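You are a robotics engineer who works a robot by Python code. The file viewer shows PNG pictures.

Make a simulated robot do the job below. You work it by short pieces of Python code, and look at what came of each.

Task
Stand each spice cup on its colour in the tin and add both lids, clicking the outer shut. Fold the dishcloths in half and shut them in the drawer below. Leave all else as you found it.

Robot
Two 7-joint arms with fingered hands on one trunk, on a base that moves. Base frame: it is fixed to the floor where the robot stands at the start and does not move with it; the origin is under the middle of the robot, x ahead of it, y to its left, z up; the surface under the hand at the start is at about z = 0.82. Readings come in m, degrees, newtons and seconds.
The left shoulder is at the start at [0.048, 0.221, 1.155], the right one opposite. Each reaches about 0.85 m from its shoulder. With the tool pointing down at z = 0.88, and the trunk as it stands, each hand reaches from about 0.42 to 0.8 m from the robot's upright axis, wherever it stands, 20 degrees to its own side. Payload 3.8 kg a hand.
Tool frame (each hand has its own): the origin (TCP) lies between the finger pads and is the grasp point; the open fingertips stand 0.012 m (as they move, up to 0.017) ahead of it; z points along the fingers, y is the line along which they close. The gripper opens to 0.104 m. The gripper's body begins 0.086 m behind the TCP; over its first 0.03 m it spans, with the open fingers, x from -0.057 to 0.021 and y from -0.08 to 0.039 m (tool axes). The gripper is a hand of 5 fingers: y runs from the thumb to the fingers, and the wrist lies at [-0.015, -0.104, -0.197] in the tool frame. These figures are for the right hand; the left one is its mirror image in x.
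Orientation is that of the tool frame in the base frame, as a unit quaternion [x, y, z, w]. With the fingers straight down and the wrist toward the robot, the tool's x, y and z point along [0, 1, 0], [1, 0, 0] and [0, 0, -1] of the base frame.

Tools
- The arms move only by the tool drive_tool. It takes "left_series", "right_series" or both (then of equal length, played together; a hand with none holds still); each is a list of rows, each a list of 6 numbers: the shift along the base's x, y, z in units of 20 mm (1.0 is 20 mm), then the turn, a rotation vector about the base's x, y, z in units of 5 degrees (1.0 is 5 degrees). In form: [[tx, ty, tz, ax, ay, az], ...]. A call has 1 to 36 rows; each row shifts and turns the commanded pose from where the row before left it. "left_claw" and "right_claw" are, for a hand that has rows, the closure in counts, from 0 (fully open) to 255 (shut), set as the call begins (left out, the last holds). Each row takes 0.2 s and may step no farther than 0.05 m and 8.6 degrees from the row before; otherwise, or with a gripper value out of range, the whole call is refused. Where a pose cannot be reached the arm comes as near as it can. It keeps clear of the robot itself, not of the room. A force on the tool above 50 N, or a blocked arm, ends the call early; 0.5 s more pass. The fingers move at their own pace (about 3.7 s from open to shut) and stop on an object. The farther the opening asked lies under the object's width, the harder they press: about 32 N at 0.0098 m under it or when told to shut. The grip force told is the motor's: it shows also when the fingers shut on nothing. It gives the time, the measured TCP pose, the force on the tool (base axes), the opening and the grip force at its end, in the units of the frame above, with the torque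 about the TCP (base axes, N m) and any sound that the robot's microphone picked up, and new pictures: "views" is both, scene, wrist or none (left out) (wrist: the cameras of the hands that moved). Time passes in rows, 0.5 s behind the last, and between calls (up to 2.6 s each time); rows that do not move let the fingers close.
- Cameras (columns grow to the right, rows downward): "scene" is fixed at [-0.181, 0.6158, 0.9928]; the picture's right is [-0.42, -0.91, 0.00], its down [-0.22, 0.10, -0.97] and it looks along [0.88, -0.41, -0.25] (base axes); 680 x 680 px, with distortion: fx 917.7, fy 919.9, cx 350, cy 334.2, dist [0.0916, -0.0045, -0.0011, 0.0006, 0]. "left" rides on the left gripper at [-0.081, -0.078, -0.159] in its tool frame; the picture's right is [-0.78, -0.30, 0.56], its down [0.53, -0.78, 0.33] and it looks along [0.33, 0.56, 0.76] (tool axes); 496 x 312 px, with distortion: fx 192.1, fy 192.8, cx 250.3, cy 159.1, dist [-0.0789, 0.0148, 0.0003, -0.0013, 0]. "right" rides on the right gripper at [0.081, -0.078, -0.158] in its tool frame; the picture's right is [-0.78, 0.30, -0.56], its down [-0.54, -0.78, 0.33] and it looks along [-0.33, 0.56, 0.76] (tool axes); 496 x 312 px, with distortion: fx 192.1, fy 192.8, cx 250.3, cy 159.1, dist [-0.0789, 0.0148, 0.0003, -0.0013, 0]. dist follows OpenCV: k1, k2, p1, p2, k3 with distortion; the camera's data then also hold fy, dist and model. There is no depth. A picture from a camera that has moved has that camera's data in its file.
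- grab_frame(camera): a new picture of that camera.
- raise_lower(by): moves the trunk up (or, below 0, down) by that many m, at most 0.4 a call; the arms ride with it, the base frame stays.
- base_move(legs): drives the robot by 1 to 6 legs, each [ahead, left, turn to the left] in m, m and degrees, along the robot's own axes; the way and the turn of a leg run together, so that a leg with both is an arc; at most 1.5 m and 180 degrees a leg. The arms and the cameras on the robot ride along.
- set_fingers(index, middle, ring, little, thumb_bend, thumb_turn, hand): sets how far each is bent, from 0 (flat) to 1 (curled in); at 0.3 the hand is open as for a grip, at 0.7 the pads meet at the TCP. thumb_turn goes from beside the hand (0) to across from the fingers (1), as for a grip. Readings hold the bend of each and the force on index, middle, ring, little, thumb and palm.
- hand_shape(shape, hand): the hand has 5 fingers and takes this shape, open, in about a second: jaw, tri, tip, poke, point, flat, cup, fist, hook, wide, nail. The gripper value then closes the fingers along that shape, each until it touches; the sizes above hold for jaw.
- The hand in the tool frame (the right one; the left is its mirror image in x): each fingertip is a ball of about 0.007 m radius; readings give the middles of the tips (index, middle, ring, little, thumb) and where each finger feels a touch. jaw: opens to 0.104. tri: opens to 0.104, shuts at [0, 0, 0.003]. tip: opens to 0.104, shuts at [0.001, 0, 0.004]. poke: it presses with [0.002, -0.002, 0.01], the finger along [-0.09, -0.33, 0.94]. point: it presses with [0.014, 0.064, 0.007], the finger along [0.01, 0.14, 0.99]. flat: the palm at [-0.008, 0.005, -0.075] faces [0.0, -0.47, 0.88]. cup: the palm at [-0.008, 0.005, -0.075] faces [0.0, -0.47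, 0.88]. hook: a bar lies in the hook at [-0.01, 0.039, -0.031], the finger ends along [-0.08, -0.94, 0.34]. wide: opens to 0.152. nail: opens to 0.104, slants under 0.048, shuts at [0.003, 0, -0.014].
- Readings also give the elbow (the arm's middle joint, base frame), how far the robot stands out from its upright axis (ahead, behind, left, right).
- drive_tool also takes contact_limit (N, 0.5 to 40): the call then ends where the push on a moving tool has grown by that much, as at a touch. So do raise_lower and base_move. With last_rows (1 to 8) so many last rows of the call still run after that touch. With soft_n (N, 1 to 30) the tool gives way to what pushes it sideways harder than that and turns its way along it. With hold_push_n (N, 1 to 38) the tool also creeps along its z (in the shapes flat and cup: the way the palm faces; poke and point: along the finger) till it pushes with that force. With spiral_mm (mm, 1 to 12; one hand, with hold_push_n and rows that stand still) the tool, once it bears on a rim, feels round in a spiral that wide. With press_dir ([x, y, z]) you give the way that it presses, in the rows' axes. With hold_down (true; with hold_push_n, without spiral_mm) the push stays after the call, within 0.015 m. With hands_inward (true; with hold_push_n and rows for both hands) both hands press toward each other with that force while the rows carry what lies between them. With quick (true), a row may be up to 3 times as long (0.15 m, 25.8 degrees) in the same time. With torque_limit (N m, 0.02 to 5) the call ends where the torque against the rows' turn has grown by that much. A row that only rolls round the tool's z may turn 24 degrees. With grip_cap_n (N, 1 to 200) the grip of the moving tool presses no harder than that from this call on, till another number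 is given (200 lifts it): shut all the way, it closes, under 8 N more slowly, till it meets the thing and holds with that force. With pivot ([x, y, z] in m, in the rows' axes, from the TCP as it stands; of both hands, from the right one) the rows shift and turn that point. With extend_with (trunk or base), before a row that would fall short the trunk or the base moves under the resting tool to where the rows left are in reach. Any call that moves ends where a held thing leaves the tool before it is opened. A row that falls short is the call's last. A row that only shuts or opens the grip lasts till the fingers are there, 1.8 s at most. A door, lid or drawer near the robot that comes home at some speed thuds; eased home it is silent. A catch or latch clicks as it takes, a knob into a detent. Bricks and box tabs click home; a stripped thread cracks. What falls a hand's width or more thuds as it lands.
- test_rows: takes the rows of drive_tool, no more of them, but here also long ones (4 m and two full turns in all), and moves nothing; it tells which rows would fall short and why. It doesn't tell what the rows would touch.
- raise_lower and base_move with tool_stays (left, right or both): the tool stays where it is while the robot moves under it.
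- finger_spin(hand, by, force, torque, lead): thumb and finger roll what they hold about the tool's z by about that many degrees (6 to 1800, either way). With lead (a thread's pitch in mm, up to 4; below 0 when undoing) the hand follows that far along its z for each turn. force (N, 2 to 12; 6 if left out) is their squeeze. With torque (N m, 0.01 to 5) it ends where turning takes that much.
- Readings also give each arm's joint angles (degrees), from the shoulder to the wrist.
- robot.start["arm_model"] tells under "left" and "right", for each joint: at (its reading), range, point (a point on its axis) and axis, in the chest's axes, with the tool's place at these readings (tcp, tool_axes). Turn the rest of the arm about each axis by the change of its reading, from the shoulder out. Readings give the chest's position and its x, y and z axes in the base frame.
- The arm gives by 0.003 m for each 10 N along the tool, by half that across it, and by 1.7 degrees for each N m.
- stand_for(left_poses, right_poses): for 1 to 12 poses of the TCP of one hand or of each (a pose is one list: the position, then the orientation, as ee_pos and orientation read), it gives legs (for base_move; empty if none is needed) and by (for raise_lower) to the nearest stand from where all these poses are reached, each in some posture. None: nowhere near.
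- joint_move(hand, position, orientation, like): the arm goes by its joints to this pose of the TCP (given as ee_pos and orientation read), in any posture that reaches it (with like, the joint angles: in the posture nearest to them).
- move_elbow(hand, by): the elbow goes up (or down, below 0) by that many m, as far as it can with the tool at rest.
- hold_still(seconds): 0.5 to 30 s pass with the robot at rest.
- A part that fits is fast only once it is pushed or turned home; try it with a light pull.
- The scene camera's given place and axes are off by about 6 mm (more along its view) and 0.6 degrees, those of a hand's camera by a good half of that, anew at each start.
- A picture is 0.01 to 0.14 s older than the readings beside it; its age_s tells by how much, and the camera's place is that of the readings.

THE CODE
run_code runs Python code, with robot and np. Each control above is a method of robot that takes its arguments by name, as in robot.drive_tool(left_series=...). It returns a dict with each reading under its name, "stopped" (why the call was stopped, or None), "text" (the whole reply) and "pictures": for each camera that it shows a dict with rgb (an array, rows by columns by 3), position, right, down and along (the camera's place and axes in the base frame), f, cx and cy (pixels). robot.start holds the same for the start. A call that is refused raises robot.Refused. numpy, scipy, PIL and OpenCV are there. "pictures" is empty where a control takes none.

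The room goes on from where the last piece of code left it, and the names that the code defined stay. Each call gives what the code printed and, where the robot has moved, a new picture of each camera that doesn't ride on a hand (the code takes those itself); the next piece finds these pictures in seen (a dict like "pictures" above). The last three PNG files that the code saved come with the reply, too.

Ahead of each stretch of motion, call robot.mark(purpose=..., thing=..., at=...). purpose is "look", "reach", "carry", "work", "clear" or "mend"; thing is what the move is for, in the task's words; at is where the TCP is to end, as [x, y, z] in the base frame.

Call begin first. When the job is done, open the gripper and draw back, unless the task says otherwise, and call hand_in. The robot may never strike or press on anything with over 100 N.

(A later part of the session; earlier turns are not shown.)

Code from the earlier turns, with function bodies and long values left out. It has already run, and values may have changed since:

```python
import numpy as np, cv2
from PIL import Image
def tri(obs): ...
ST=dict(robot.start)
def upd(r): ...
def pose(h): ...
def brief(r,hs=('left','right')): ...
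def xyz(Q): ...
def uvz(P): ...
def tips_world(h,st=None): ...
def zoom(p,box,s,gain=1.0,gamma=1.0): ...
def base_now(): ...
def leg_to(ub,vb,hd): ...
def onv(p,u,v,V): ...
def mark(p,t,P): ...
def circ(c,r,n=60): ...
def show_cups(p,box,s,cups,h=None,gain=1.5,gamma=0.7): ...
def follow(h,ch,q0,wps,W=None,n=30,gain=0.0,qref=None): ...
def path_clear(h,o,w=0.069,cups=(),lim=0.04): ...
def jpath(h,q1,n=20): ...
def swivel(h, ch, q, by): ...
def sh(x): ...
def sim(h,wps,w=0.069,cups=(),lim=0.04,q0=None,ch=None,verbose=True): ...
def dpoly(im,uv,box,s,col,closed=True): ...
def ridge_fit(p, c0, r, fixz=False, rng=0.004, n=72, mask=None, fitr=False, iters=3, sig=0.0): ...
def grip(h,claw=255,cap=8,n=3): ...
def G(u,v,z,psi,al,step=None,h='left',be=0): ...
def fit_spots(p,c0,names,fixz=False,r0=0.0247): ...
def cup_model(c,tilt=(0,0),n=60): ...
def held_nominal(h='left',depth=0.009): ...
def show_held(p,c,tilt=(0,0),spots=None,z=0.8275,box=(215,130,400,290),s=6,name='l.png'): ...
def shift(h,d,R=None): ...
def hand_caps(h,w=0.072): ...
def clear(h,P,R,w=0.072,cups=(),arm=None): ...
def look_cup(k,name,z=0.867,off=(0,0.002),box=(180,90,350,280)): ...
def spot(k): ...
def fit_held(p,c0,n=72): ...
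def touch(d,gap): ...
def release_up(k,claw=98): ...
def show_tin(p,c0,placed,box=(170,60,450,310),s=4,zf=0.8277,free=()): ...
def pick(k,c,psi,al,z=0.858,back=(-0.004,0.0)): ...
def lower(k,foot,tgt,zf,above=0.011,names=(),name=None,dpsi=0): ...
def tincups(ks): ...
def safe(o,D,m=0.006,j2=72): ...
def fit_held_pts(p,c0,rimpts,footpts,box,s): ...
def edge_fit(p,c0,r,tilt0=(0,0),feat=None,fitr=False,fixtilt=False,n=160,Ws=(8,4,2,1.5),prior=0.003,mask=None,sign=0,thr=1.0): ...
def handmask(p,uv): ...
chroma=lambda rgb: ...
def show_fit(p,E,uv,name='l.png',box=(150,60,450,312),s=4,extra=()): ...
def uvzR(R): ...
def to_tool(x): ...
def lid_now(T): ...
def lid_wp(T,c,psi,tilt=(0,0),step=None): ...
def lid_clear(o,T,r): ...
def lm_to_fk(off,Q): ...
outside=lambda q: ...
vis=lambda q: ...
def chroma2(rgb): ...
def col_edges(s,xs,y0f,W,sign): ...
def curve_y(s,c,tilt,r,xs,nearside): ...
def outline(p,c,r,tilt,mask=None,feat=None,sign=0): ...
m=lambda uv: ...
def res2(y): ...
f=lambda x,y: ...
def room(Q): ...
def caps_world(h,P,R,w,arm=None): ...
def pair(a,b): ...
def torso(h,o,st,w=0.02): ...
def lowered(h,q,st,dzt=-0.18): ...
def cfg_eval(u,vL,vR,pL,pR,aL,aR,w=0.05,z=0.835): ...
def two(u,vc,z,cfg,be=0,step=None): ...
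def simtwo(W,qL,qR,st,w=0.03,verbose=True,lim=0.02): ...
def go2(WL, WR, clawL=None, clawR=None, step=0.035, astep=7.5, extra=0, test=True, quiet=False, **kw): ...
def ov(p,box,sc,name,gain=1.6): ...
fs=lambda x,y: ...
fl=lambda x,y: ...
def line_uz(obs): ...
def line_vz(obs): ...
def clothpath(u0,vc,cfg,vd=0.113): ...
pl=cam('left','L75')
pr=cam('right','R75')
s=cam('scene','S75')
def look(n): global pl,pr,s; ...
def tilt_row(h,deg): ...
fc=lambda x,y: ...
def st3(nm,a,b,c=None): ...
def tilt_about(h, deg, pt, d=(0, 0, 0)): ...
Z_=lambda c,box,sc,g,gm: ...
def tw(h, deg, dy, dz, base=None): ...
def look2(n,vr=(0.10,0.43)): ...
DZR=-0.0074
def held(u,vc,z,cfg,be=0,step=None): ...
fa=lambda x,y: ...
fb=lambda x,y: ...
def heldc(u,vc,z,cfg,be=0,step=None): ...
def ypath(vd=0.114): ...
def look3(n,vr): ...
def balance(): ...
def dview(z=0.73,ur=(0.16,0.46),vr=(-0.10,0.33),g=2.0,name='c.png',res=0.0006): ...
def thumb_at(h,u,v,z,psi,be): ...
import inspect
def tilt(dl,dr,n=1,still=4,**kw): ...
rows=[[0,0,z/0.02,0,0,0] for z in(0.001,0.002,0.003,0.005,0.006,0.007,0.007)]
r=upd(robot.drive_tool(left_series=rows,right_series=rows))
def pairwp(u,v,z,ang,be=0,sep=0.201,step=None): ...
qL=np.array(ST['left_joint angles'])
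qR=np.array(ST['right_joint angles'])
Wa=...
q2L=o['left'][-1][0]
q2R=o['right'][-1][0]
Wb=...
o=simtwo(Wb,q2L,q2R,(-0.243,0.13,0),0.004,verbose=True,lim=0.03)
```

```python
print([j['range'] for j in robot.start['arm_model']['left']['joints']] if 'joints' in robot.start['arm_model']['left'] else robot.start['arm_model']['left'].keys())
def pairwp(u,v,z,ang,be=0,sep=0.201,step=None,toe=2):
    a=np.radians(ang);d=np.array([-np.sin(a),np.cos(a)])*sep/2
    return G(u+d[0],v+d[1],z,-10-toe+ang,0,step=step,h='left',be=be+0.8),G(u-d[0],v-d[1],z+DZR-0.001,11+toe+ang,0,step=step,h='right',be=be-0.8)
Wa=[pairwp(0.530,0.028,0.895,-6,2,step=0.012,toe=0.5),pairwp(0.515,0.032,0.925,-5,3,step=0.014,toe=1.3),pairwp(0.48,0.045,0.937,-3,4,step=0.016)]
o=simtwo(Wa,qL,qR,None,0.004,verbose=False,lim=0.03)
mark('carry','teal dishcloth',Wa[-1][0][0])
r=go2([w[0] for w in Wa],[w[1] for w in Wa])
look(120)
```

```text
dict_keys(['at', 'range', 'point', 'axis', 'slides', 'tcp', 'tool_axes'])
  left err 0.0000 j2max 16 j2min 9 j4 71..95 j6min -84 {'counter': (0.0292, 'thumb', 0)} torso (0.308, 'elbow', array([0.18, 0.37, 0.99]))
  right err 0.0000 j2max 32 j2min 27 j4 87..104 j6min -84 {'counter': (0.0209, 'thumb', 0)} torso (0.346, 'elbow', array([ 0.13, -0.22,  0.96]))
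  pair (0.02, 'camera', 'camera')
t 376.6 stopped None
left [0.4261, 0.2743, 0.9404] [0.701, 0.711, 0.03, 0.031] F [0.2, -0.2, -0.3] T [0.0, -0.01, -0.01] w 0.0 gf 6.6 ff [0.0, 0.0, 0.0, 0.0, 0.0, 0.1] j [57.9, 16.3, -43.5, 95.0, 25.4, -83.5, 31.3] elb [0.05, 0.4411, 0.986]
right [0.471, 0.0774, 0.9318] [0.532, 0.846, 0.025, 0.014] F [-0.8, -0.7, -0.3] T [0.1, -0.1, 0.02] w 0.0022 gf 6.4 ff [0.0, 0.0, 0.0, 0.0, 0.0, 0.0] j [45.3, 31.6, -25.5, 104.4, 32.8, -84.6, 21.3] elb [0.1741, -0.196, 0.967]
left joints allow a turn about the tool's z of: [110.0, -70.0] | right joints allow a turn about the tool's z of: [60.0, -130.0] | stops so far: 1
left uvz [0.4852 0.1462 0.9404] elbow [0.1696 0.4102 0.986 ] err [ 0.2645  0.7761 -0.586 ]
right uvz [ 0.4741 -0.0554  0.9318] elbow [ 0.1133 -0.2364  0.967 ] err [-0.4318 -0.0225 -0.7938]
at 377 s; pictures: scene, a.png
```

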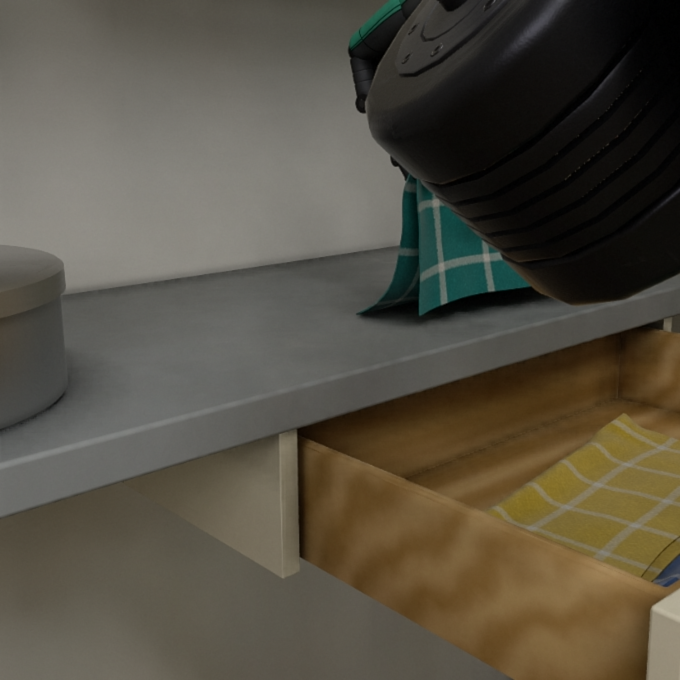

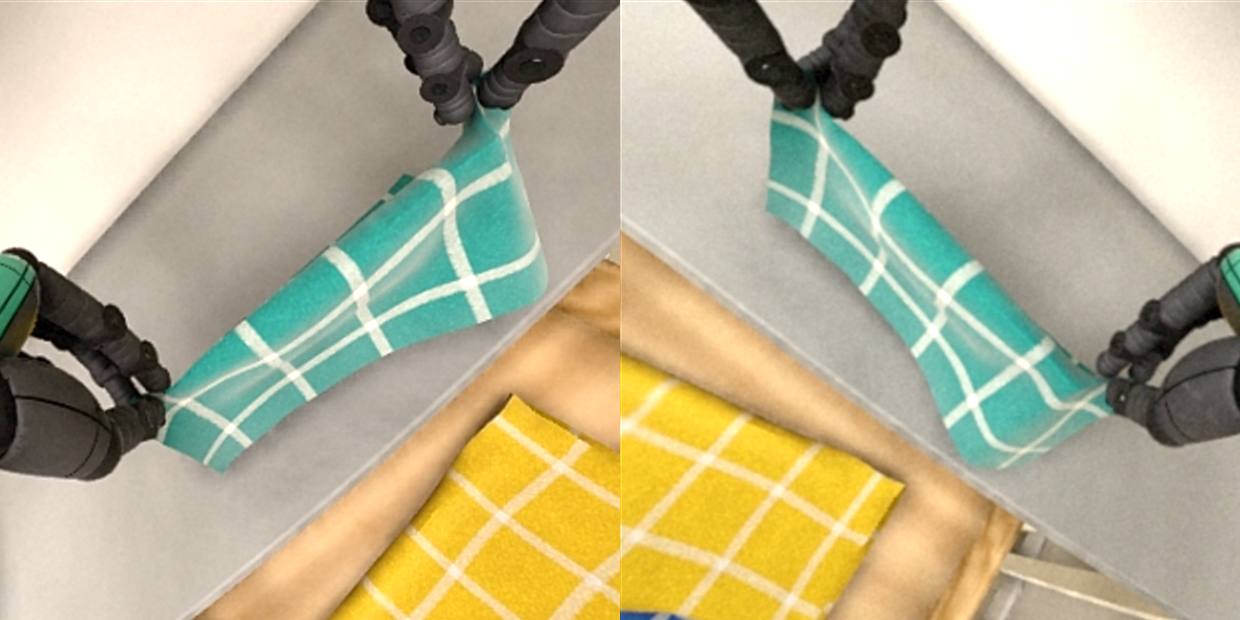

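```python
mark('carry','teal dishcloth',pose('left')[0]+xyz(np.array([-0.128,0,0])))
r=upd(robot.base_move(legs=[leg_to(-0.243,0.13,0)]));brief(r);print(base_now(),uvz(pose('left')[0]),uvz(pose('right')[0]))
look(121);dview(z=0.724)
```

```text
t 377.7 stopped None
left [0.2957, 0.236, 0.9442] [0.701, 0.711, 0.034, 0.032] F [-0.6, -0.4, -0.2] T [0.03, -0.08, 0.02] w 0.0 gf 6.8 ff [0.0, 0.1, 0.1, 0.0, 0.0, 0.0] j [57.9, 16.2, -43.5, 95.0, 25.4, -83.6, 31.3] elb [-0.075, 0.4037, 0.9861]
right [0.3407, 0.04, 0.9354] [0.532, 0.846, 0.027, 0.016] F [-1.6, -0.6, -0.4] T [0.09, -0.19, -0.03] w 0.0022 gf 6.7 ff [0.0, 0.0, 0.0, 0.1, 0.0, 0.0] j [45.3, 31.6, -25.5, 104.4, 32.7, -84.5, 21.3] elb [0.0481, -0.2316, 0.9669]
stops so far: 1
(np.float64(-0.24201706017222732), np.float64(0.12827822334906464), -0.1999999999999993) [0.3493 0.1454 0.9442] [ 0.3385 -0.0555  0.9354]
at 378 s; pictures: scene, a.png, c.png
```

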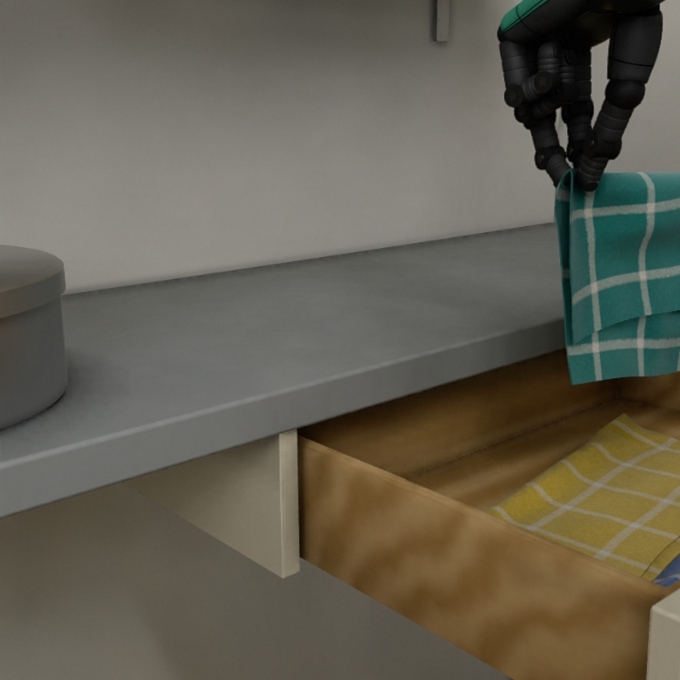

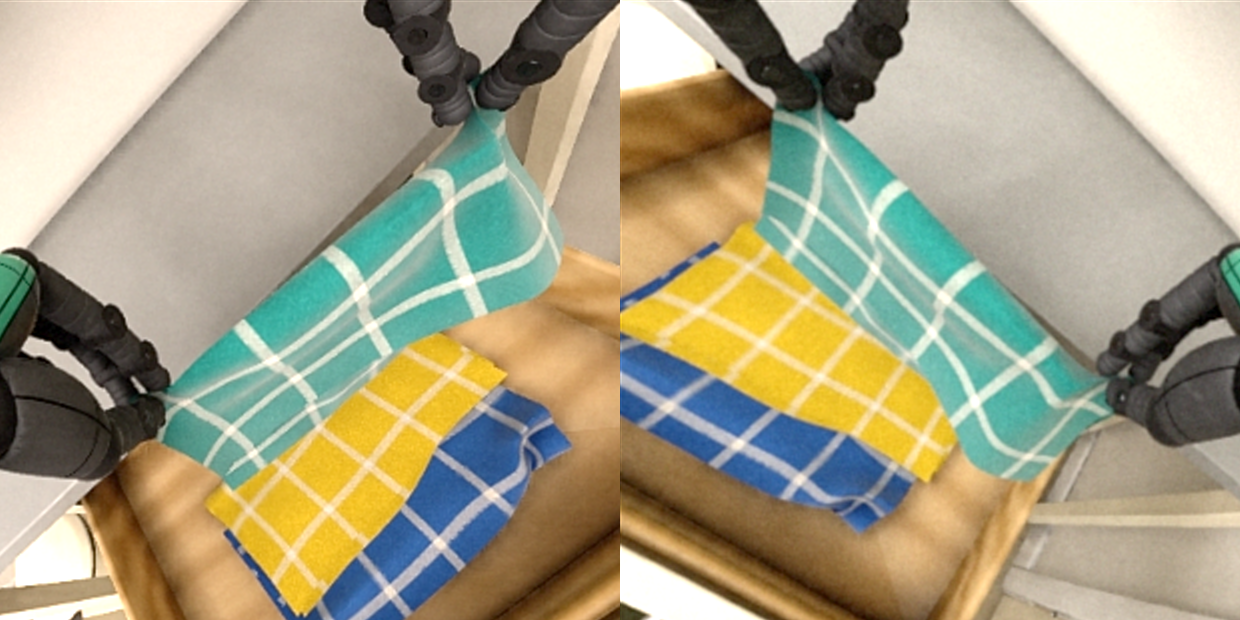

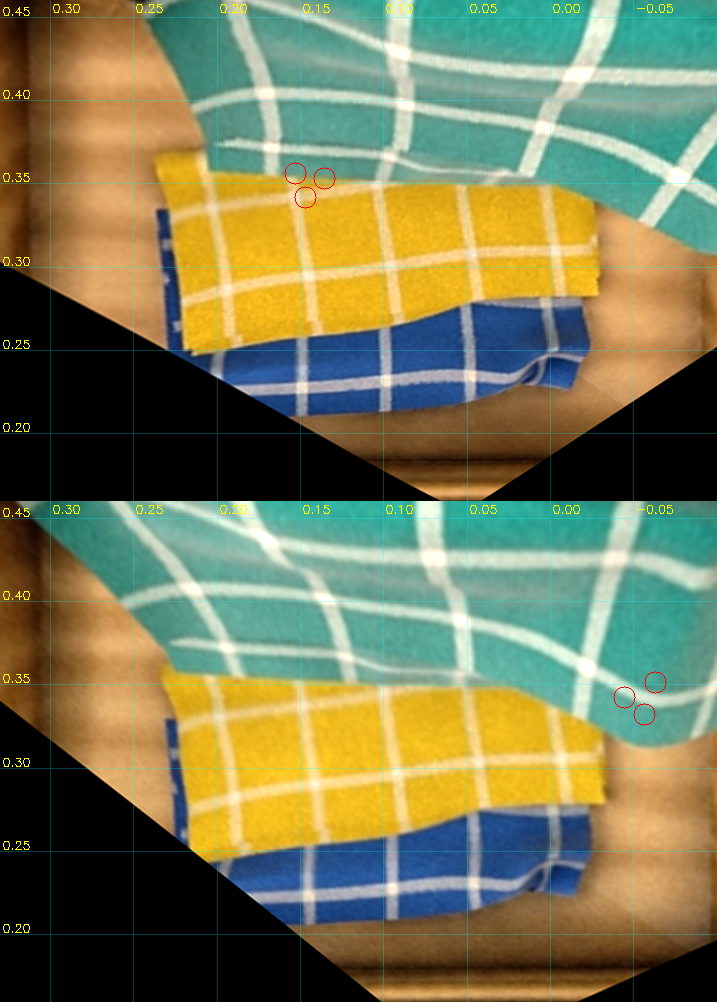

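```python
Image.fromarray(zoom(s,(520,140,680,400),4,2.0,0.8)).save('b.png')
Image.fromarray(np.hstack([zoom(pl,(230,30,480,260),3,2.0,0.8),zoom(pr,(40,30,290,260),3,2.0,0.8)])).save('a.png')
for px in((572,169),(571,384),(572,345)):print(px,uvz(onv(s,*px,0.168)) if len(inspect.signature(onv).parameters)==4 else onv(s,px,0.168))
```

```text
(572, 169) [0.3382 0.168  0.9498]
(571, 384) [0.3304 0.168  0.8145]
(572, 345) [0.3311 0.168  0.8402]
at 378 s; pictures: b.png, a.png
```

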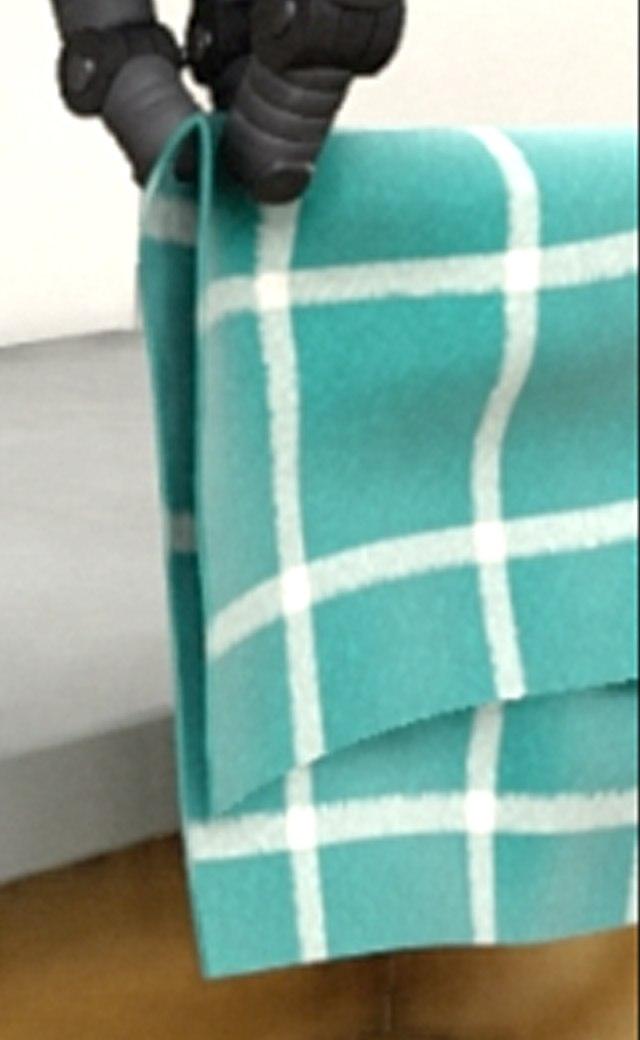

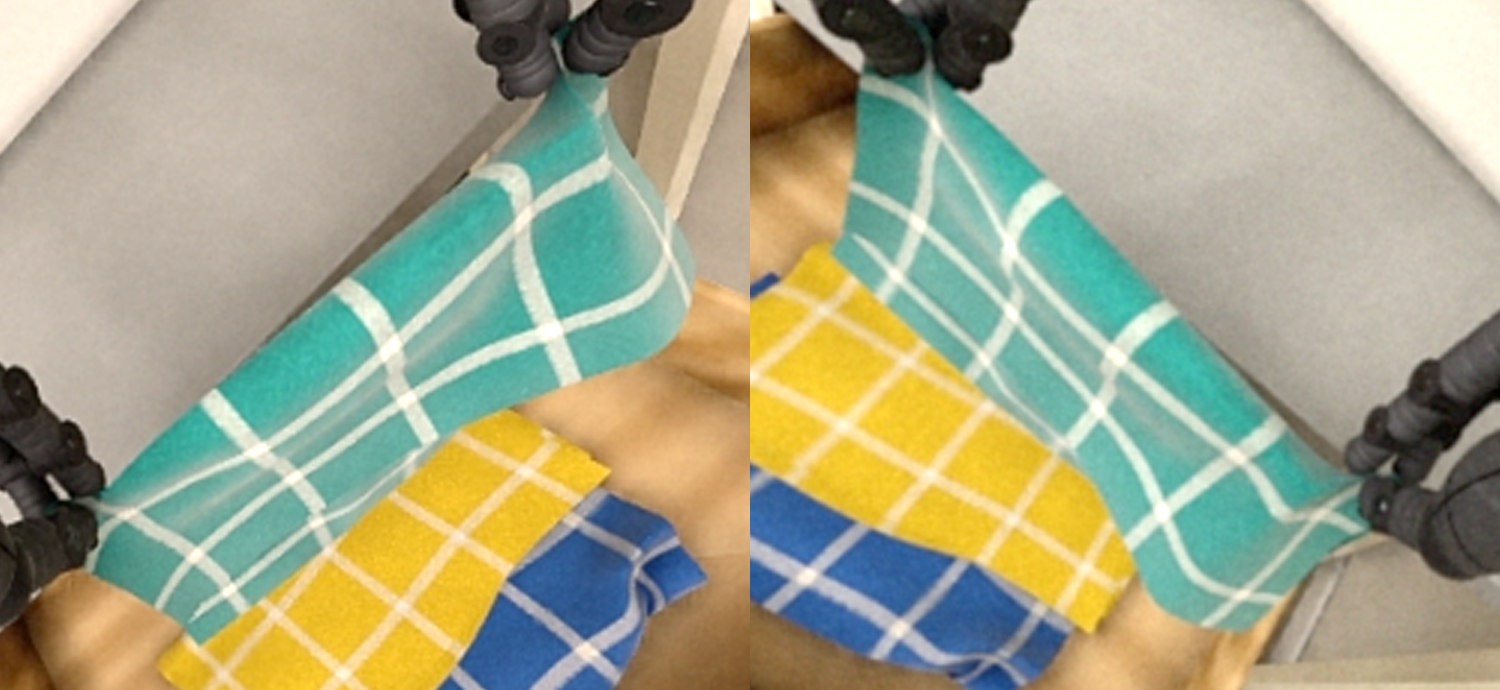

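```python
qL=np.array(ST['left_joint angles']);qR=np.array(ST['right_joint angles'])
pw=lambda u,z,be=0,step=None,v=0.10,ang=4:pairwp(u,v,z,ang,be,sep=0.2025,step=step)
Wb=[pw(0.315,0.925,3,0.016,v=0.068,ang=0),pw(0.27,0.89,1,0.02,v=0.093,ang=3),pw(0.253,0.865,0,0.012),pw(0.25,0.85,0,0.006)]
Wc=[pw(0.261,0.838,0,0.006),pw(0.258,0.826,-2,0.006),pw(0.254,0.817,-3,0.005)]
Wd=[pw(0.283,0.812,-6,0.012),pw(0.312,0.793,-9,0.012),pw(0.333,0.766,-9,0.012),pw(0.339,0.745,-7,0.008)]
o=simtwo(Wb+Wc+Wd,qL,qR,None,0.004,verbose=False,lim=0.03)
mark('carry','teal dishcloth',Wb[-1][0][0])
r=go2([w[0] for w in Wb],[w[1] for w in Wb],extra=1)
look(122)
Image.fromarray(np.hstack([zoom(pl,(230,30,480,260),3,2.0,0.8),zoom(pr,(40,30,290,260),3,2.0,0.8)])).save('a.png')
```

```text
left err 0.0000 j2max 30 j2min 17 j4 82..118 j6min -90 {'dfloor': (0.0176, 'index', 109)} torso (0.299, 'elbow', array([-0.01,  0.42,  0.94]))
  right err 0.0001 j2max 33 j2min 20 j4 77..115 j6min -85 {'counter': (0.0113, 'ring', 109), 'dfloor': (0.0089, 'index', 109)} torso (0.305, 'elbow', array([-0.02, -0.18,  0.94]))
  pair (0.013, 'camera', 'camera')
t 380.9 stopped None
left [0.1828, 0.262, 0.8502] [0.658, 0.753, 0.002, 0.003] F [0.3, -0.8, -0.1] T [0.03, -0.01, 0.02] w 0.0 gf 5.9 ff [0.0, 0.0, 0.1, 0.0, 0.1, 0.0] j [37.4, 29.9, -43.4, 117.4, 18.9, -86.8, 42.7] elb [-0.1751, 0.4451, 0.934]
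right [0.2525, 0.0712, 0.842] [0.477, 0.879, -0.009, -0.004] F [-0.8, 0.3, -0.3] T [0.04, -0.09, -0.03] w 0.0021 gf 6.5 ff [0.0, 0.0, 0.1, 0.0, 0.0, 0.0] j [31.3, 32.9, -31.4, 115.0, 28.5, -80.8, 23.9] elb [-0.0011, -0.2501, 0.93]
left joints allow a turn about the tool's z of: [220.0, -60.0] | right joints allow a turn about the tool's z of: [80.0, -200.0] | stops so far: 1
left uvz [0.2479 0.2015 0.8502] elbow [-0.0456  0.4761  0.934 ] err [ 5.0538  0.4529 -3.7996]
right uvz [ 0.2623 -0.0012  0.842 ] elbow [-0.07   -0.2401  0.93  ] err [ 5.2277 -0.1696 -3.5996]
at 381 s; pictures: scene, a.png
```

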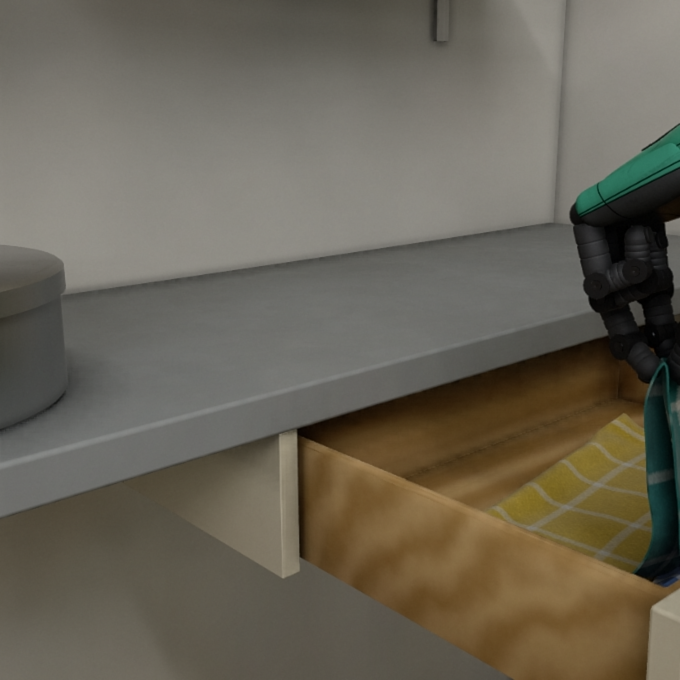

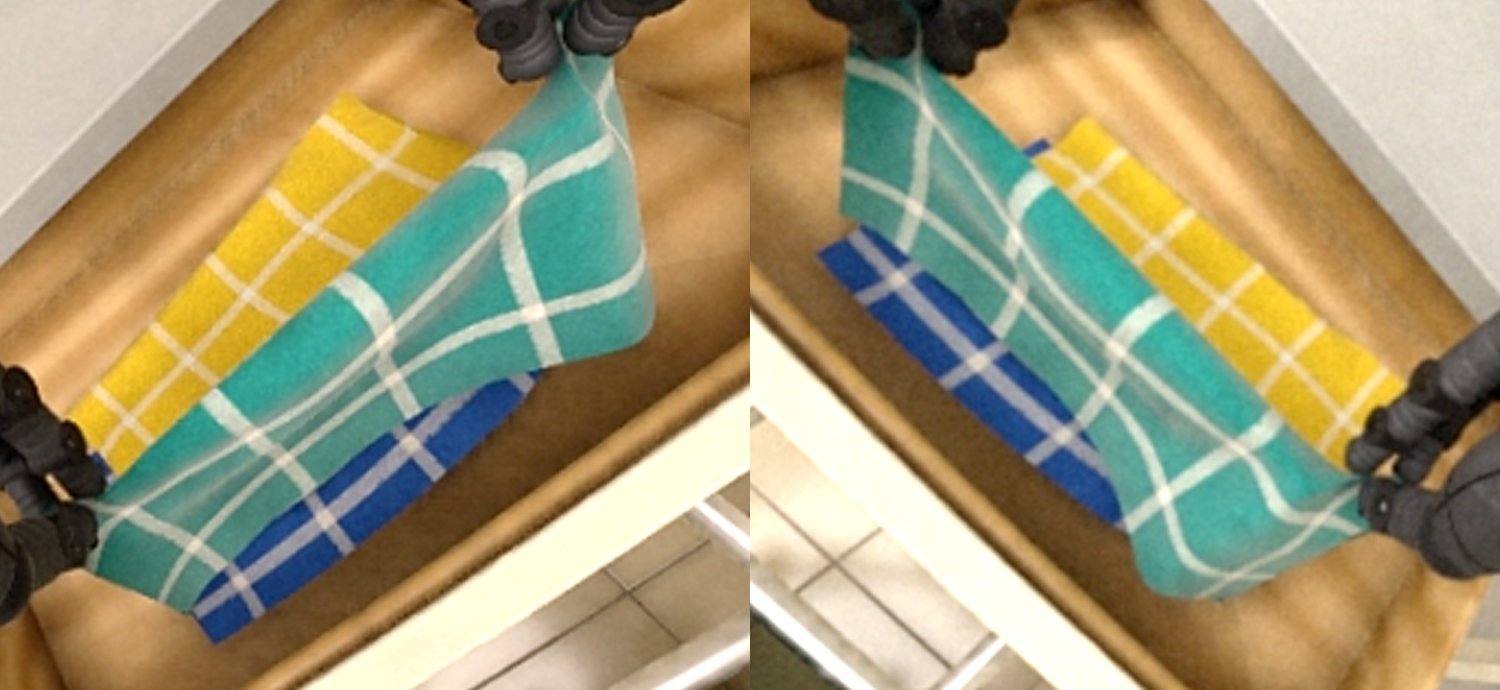

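```python
Image.fromarray(zoom(s,(560,330,680,610),4,2.2,0.8)).save('b.png')
for px in((662,362),(637,575),(650,545),(672,545)):print(px,uvz(onv(s,*px,0.223)))
print(uvz(tips_world('left'))[[0,1,4]].round(4))
```

```text
(662, 362) [0.2379 0.223  0.859 ]
(637, 575) [0.2439 0.223  0.7359]
(650, 545) [0.2374 0.223  0.7563]
(672, 545) [0.225  0.223  0.7611]
[[0.2523 0.192  0.8459]
 [0.2532 0.2095 0.8463]
 [0.2395 0.2021 0.8485]]
at 381 s; pictures: b.png
```

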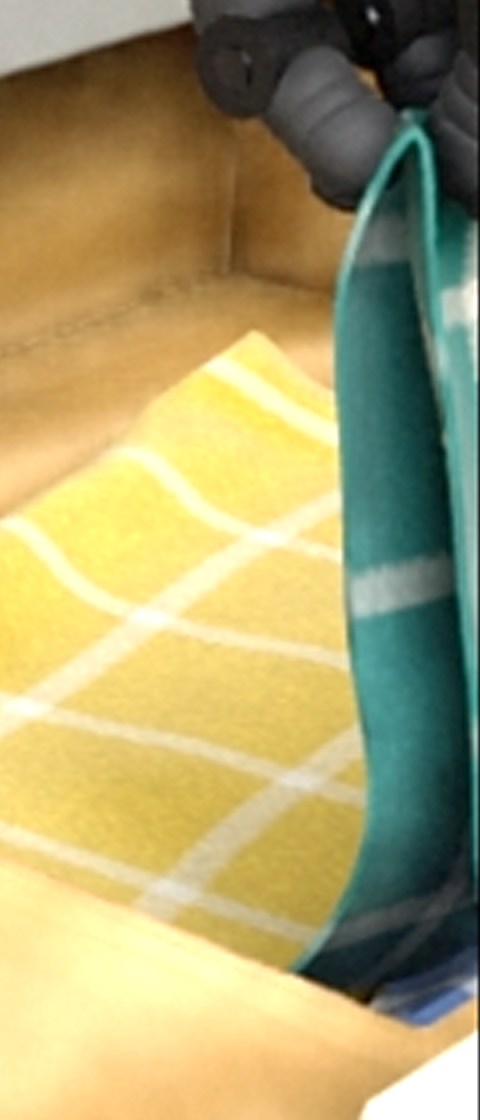

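```python
Wc=[pw(0.252,0.860,0,0.007),pw(0.254,0.859,0,0.007),pw(0.268,0.845,0,0.007),pw(0.274,0.838,-1,0.005)]
mark('work','teal dishcloth',Wc[-1][0][0])
r=go2([w[0] for w in Wc],[w[1] for w in Wc],extra=0)
look(123)
Image.fromarray(np.hstack([zoom(pl,(230,30,480,260),3,2.0,0.8),zoom(pr,(40,30,290,260),3,2.0,0.8)])).save('a.png')
Image.fromarray(zoom(s,(540,330,680,610),4,2.2,0.8)).save('b.png')
```

```text
t 383.1 stopped None
left [0.2018, 0.2669, 0.8421] [0.655, 0.756, -0.001, 0.002] F [0.1, -0.5, 0.0] T [0.02, -0.01, 0.0] w 0.0 gf 6.4 ff [0.0, 0.0, 0.0, 0.0, 0.0, 0.1] j [38.7, 28.1, -43.4, 112.5, 19.0, -84.7, 41.5] elb [-0.165, 0.4389, 0.9349]
right [0.2708, 0.0765, 0.8336] [0.477, 0.879, -0.013, -0.007] F [-0.9, 0.1, -0.3] T [0.05, -0.11, -0.02] w 0.0021 gf 6.1 ff [0.0, 0.0, 0.0, 0.0, 0.0, 0.1] j [33.6, 31.0, -32.1, 109.6, 28.9, -79.3, 22.0] elb [0.0069, -0.2388, 0.9309]
left joints allow a turn about the tool's z of: [210.0, -50.0] | right joints allow a turn about the tool's z of: [70.0, -190.0] | stops so far: 1
left uvz [0.2676 0.2009 0.8421] elbow [-0.0376  0.4674  0.9349] err [ 0.5992 -0.0643  0.1   ]
right uvz [ 0.2814 -0.0011  0.8336] elbow [-0.0592 -0.2315  0.9309] err [ 0.2129 -0.1395  0.002 ]
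at 383 s; pictures: scene, a.png, b.png
```

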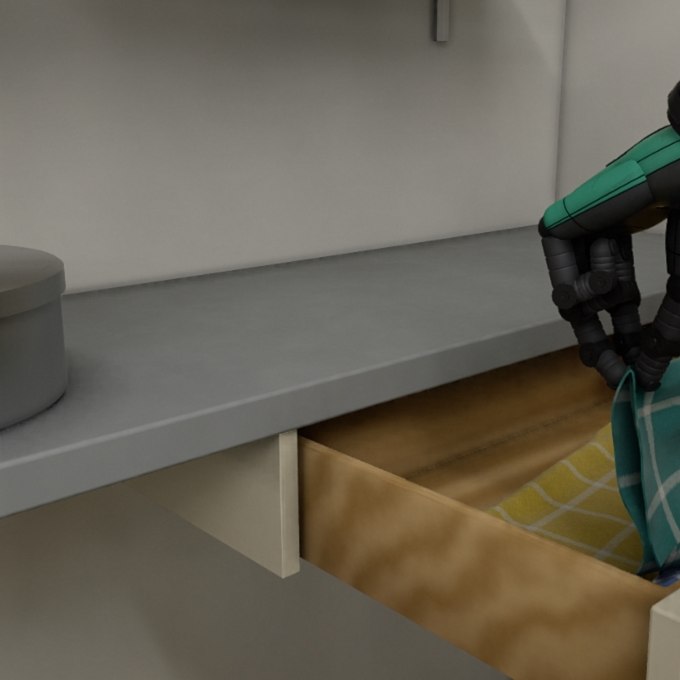

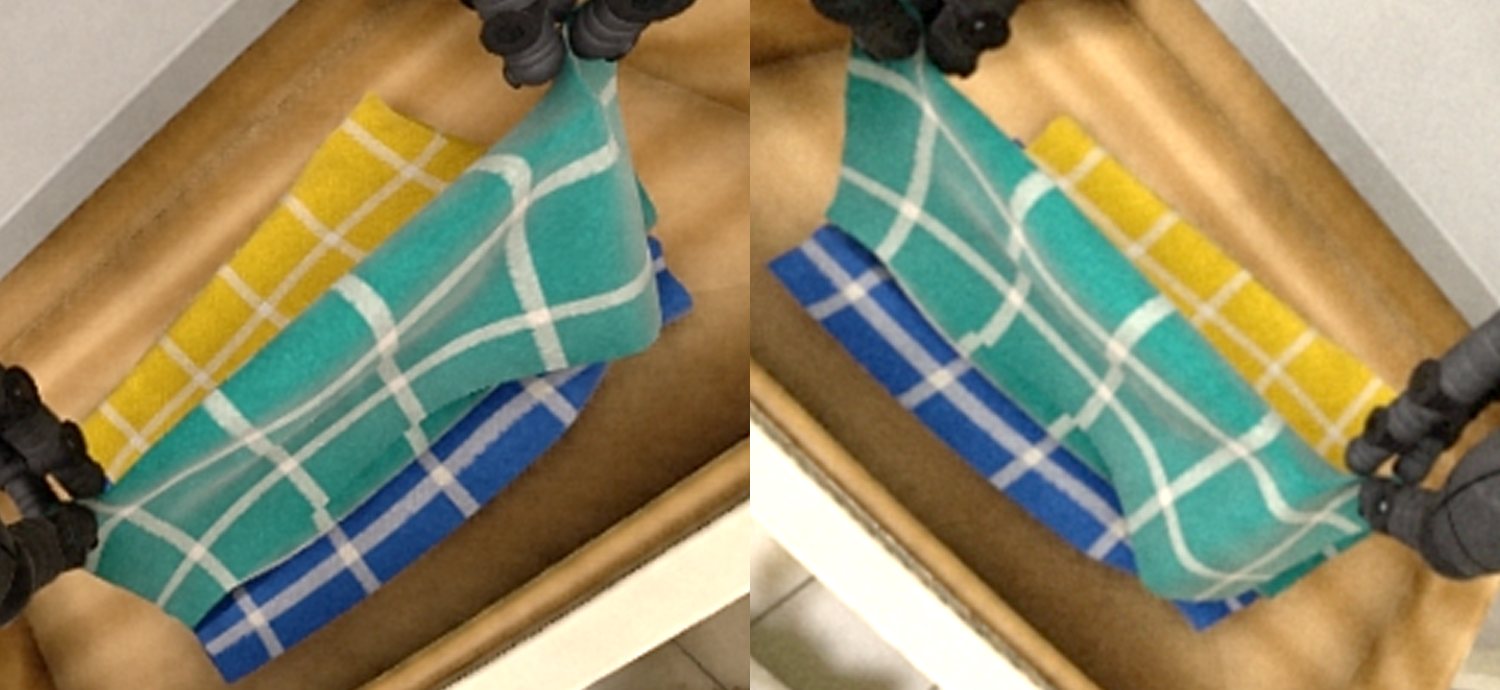

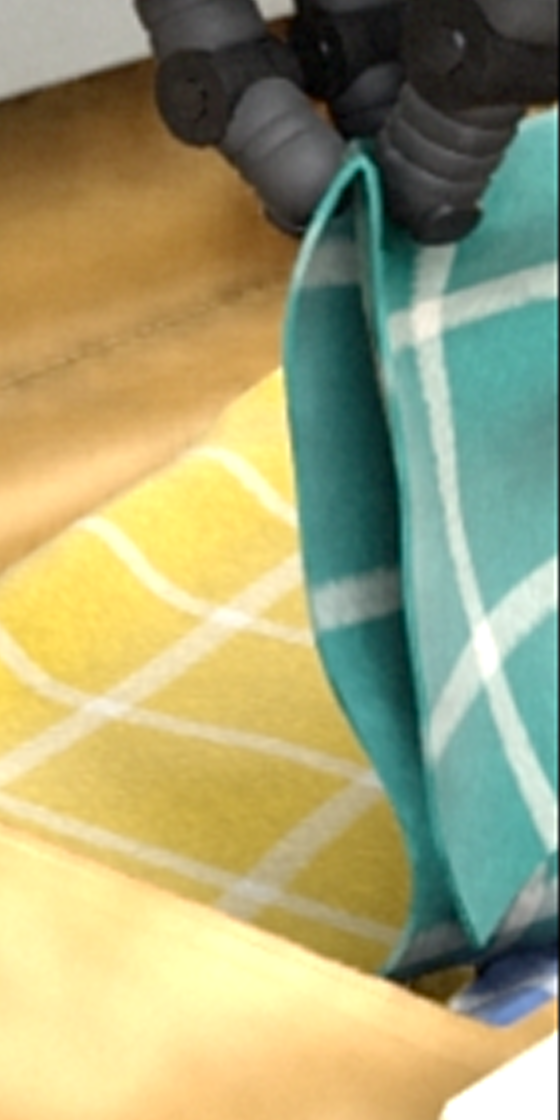

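```python
zl=lambda x,y:(pl,230+x/3,30+y/3);zr=lambda x,y:(pr,40+(x-750)/3,30+y/3)
for nm,a,b in(('bottom end s3',(418,455),(1052,433)),('bottom end s2',(327,530),(962,352)),('top end s3',(422,417),(1083,427)),('top end s2',(322,503),(988,342)),('top end s1',(163,607),(883,258)),('top corner L',(190,628),(828,220)),('top end s4',(560,366),(1130,520))):
    X,e=tri([zl(*a),zr(*b)]);print(nm,uvz(X),np.round(e,4))
```

```text
bottom end s3 [0.2431 0.0972 0.7148] [0.0013 0.0013]
bottom end s2 [0.2384 0.1483 0.7195] [0.0014 0.0014]
top end s3 [0.2495 0.0882 0.7364] [0.0014 0.0014]
top end s2 [0.2463 0.1421 0.732 ] [0.0013 0.0013]
top end s1 [0.2916 0.3005 0.5303] [0.0104 0.0104]
top corner L [0.2371 0.2291 0.7147] [0.0021 0.0021]
top end s4 [0.2307 0.0454 0.7565] [0.0003 0.0003]
at 383 s; pictures: none, as the robot has not moved
```

```python
Wc=[pw(0.286,0.846,-1,0.007,ang=1),pw(0.288,0.845,-1,0.007,ang=0),pw(0.285,0.833,-2,0.005,ang=1)]
Wc[0]=((Wc[0][0][0]+[0,0,0.005],)+Wc[0][0][1:],(Wc[0][1][0]+[0,0,-0.004],)+Wc[0][1][1:])
Wc[1]=((Wc[1][0][0]+[0,0,0.005],)+Wc[1][0][1:],(Wc[1][1][0]+[0,0,-0.004],)+Wc[1][1][1:])
mark('work','teal dishcloth',Wc[-1][0][0])
r=go2([w[0] for w in Wc],[w[1] for w in Wc],extra=0)
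look(124)
Image.fromarray(np.hstack([zoom(pl,(230,30,480,260),3,2.0,0.8),zoom(pr,(40,30,290,260),3,2.0,0.8)])).save('a.png')
Image.fromarray(zoom(s,(540,330,680,610),4,2.2,0.8)).save('b.png')
```

```text
t 385.4 stopped None
left [0.2162, 0.2709, 0.8371] [0.674, 0.739, -0.007, -0.01] F [0.2, -0.5, 0.0] T [0.04, 0.0, 0.02] w 0.0 gf 6.1 ff [0.0, 0.0, 0.1, 0.0, 0.0, 0.0] j [41.7, 27.6, -44.1, 107.7, 22.6, -82.7, 37.6] elb [-0.1542, 0.439, 0.942]
right [0.2761, 0.078, 0.8288] [0.501, 0.865, -0.022, -0.013] F [-1.0, -0.2, -0.2] T [0.05, -0.12, -0.03] w 0.0021 gf 6.6 ff [0.0, 0.0, 0.0, 0.0, 0.0, 0.0] j [34.6, 29.4, -32.6, 107.5, 26.9, -80.8, 24.5] elb [0.01, -0.2301, 0.9302]
left joints allow a turn about the tool's z of: [190.0, -60.0] | right joints allow a turn about the tool's z of: [70.0, -180.0] | stops so far: 1
left uvz [0.2825 0.2008 0.8371] elbow [-0.0272  0.4645  0.942 ] err [-0.8202 -0.4056  0.1009]
right uvz [ 0.2869 -0.0011  0.8288] elbow [-0.0538 -0.2239  0.9302] err [-0.0526  0.0622  0.2048]
at 385 s; pictures: scene, a.png, b.png
```

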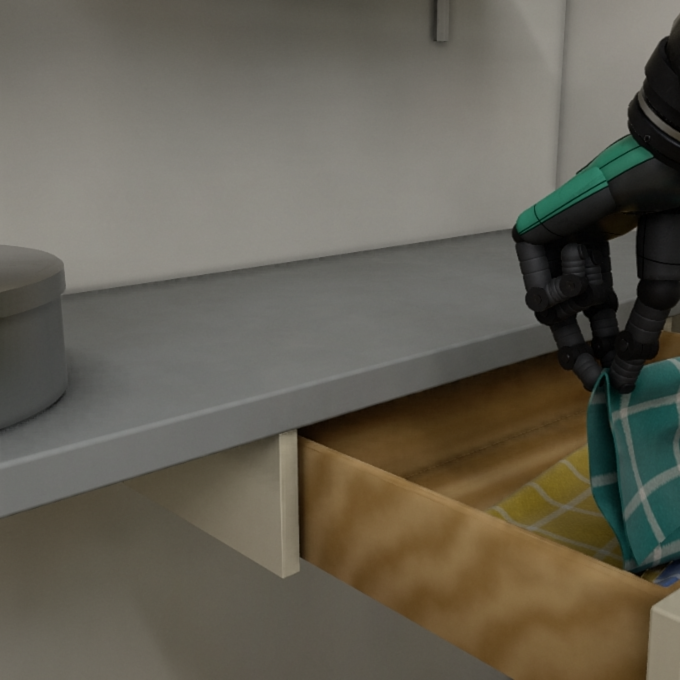

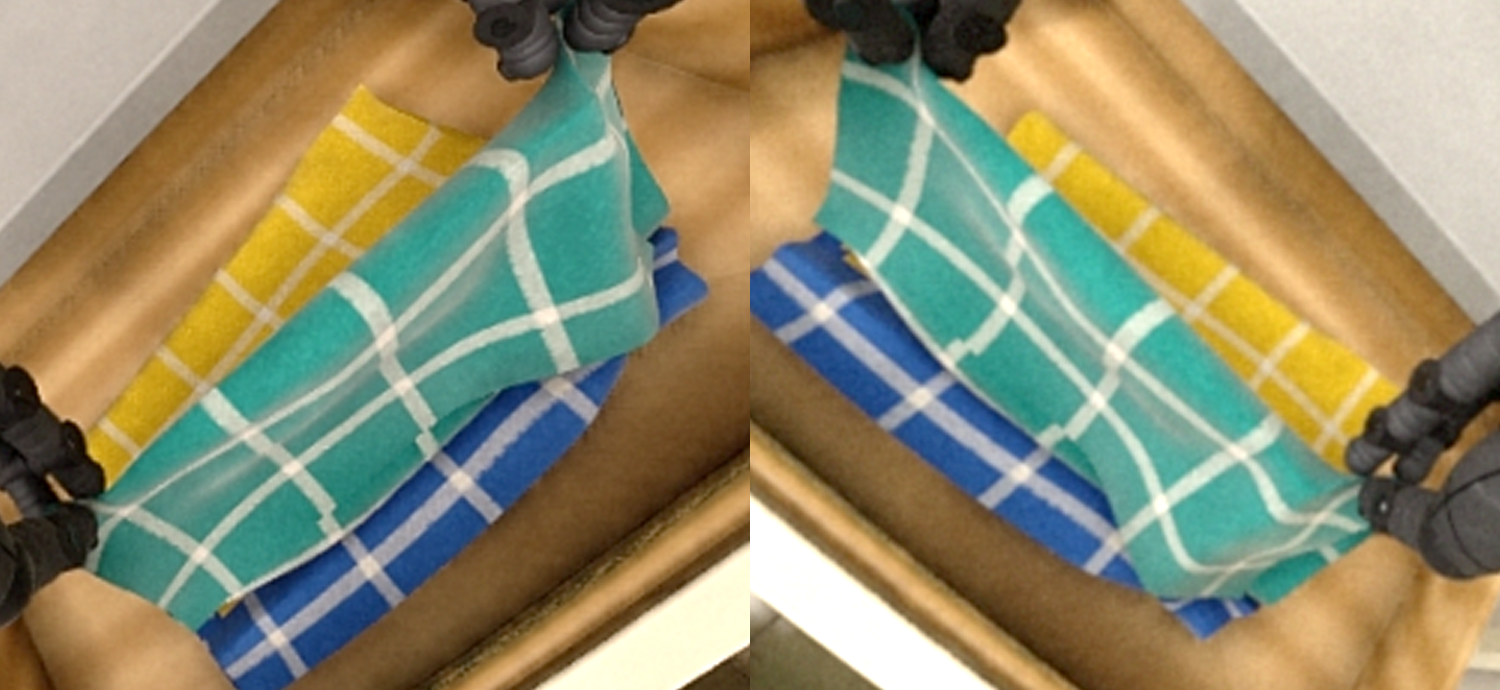

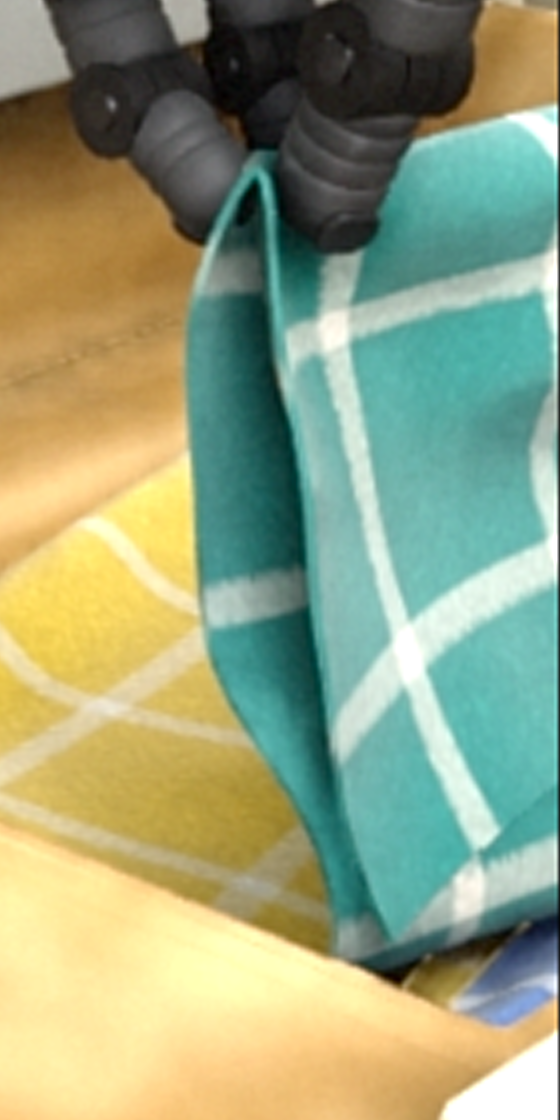

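```python
Wc=[pw(0.278,0.858,-1,0.013,ang=2),pw(0.262,0.876,0,0.012),pw(0.24,0.874,0,0.008)]
mark('mend','teal dishcloth',Wc[-1][0][0])
r=go2([w[0] for w in Wc],[w[1] for w in Wc],extra=1)
look(125)
Image.fromarray(np.hstack([zoom(pl,(230,30,480,260),3,2.0,0.8),zoom(pr,(40,30,290,260),3,2.0,0.8)])).save('a.png')
Image.fromarray(zoom(s,(540,300,680,610),3,2.2,0.8)).save('b.png')
```

```text
t 387.6 stopped None
left [0.1688, 0.2572, 0.8777] [0.657, 0.754, 0.005, 0.005] F [0.3, -0.8, -0.2] T [0.02, -0.01, 0.01] w 0.0 gf 6.4 ff [0.0, 0.0, 0.0, 0.0, 0.0, 0.0] j [38.5, 30.5, -42.6, 122.2, 20.3, -91.6, 44.0] elb [-0.1721, 0.4491, 0.9389]
right [0.2379, 0.0665, 0.8695] [0.476, 0.879, -0.005, -0.004] F [-1.0, 0.1, -0.3] T [0.09, -0.11, -0.03] w 0.0021 gf 6.1 ff [0.1, 0.0, 0.0, 0.1, 0.1, 0.1] j [31.3, 33.9, -29.3, 120.2, 30.1, -85.1, 25.1] elb [-0.0011, -0.2549, 0.9331]
left joints allow a turn about the tool's z of: [220.0, -40.0] | right joints allow a turn about the tool's z of: [50.0, -200.0] | stops so far: 1
left uvz [0.2332 0.2007 0.8777] elbow [-0.0416  0.4791  0.9389] err [ 0.2731 -0.3022 -0.2996]
right uvz [ 0.247  -0.0017  0.8695] elbow [-0.0713 -0.2447  0.9331] err [-0.1022 -0.6632 -0.0996]
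at 388 s; pictures: scene, a.png, b.png
```

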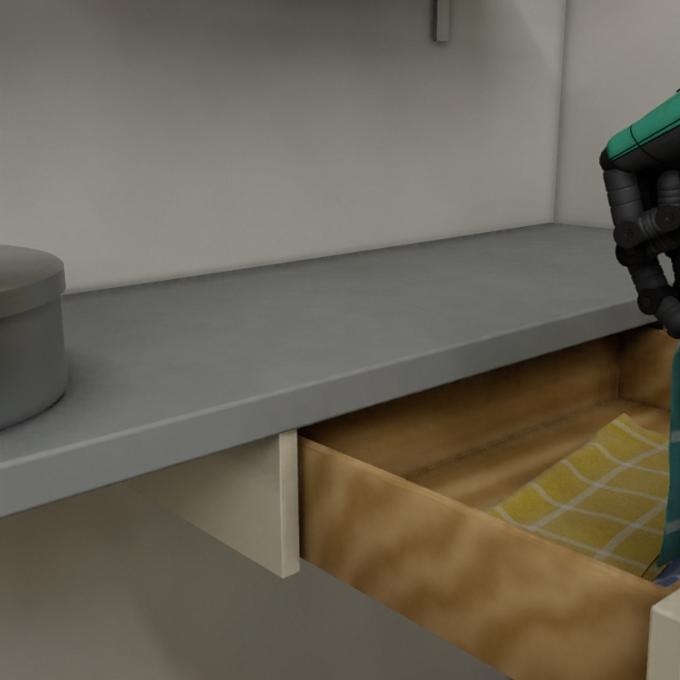

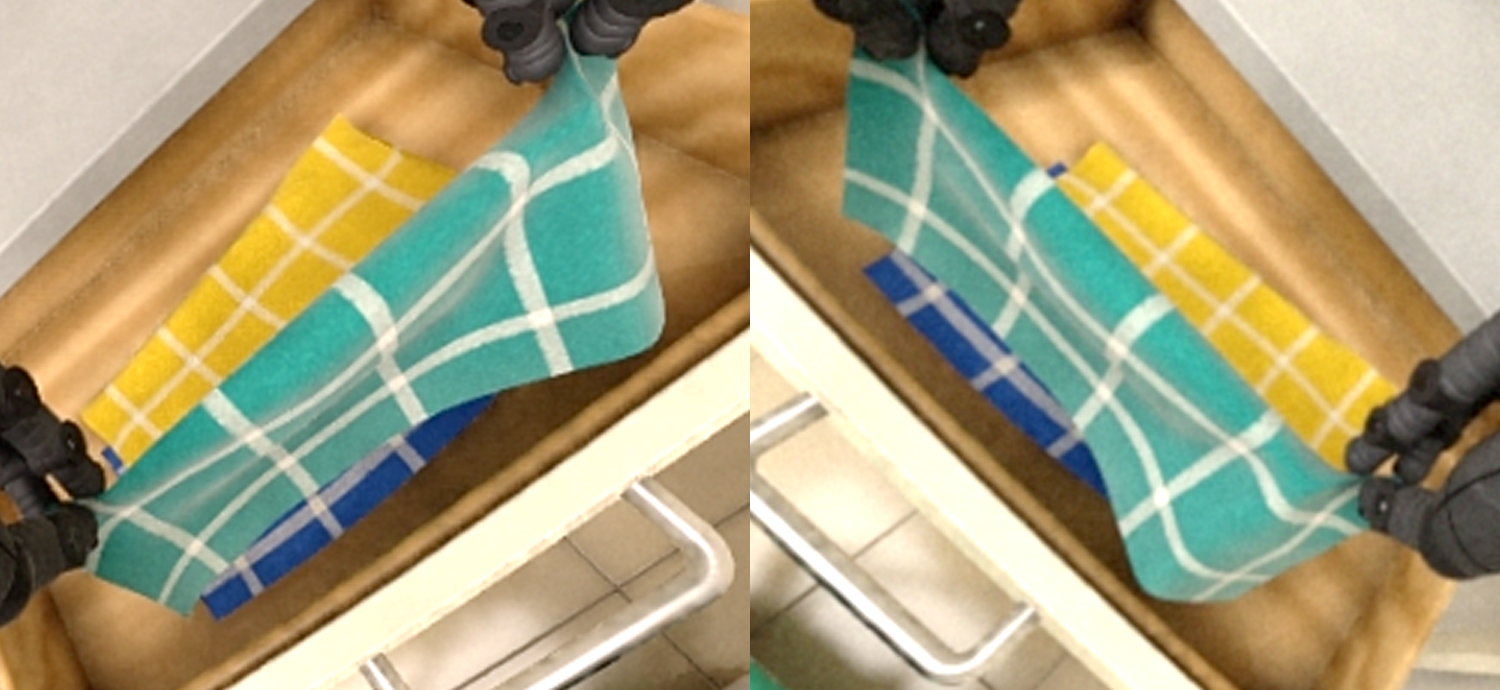

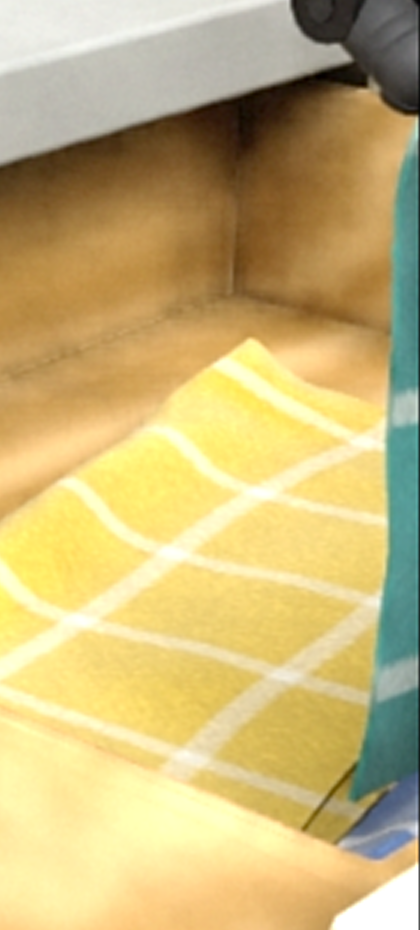

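```python
Wc=[pw(0.246,0.852,0,0.008),pw(0.275,0.845,-2,0.010),pw(0.308,0.839,-4,0.009)]
mark('work','teal dishcloth',Wc[-1][0][0])
r=go2([w[0] for w in Wc],[w[1] for w in Wc],extra=0)
look(126)
Image.fromarray(np.hstack([zoom(pl,(230,50,480,280),3,2.0,0.8),zoom(pr,(20,50,270,280),3,2.0,0.8)])).save('a.png')
Image.fromarray(zoom(s,(520,330,680,610),3,2.2,0.8)).save('b.png')
```

```text
t 390.0 stopped None
left [0.2343, 0.2765, 0.8428] [0.658, 0.753, -0.022, -0.017] F [0.3, -0.4, -0.1] T [0.0, 0.0, 0.0] w 0.0 gf 6.6 ff [0.0, 0.1, 0.1, 0.0, 0.0, 0.0] j [44.4, 24.4, -42.8, 102.5, 23.3, -84.6, 37.0] elb [-0.136, 0.429, 0.9461]
right [0.3035, 0.0868, 0.8346] [0.475, 0.879, -0.034, -0.019] F [-1.1, -0.3, -0.4] T [0.1, -0.15, -0.02] w 0.0021 gf 7.0 ff [0.0, 0.0, 0.0, 0.1, 0.0, 0.0] j [40.5, 26.6, -33.0, 99.3, 30.7, -80.6, 18.1] elb [0.0311, -0.2109, 0.94]
left joints allow a turn about the tool's z of: [140.0, -60.0] | right joints allow a turn about the tool's z of: [100.0, -110.0] | stops so far: 1
left uvz [0.3014 0.2012 0.8428] elbow [-0.0125  0.4499  0.9461] err [ 0.2791  0.2347 -0.1938]
right uvz [ 0.3157 -0.0002  0.8346] elbow [-0.0282 -0.2113  0.94  ] err [0.2853 0.6871 0.014 ]
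at 390 s; pictures: scene, a.png, b.png
```

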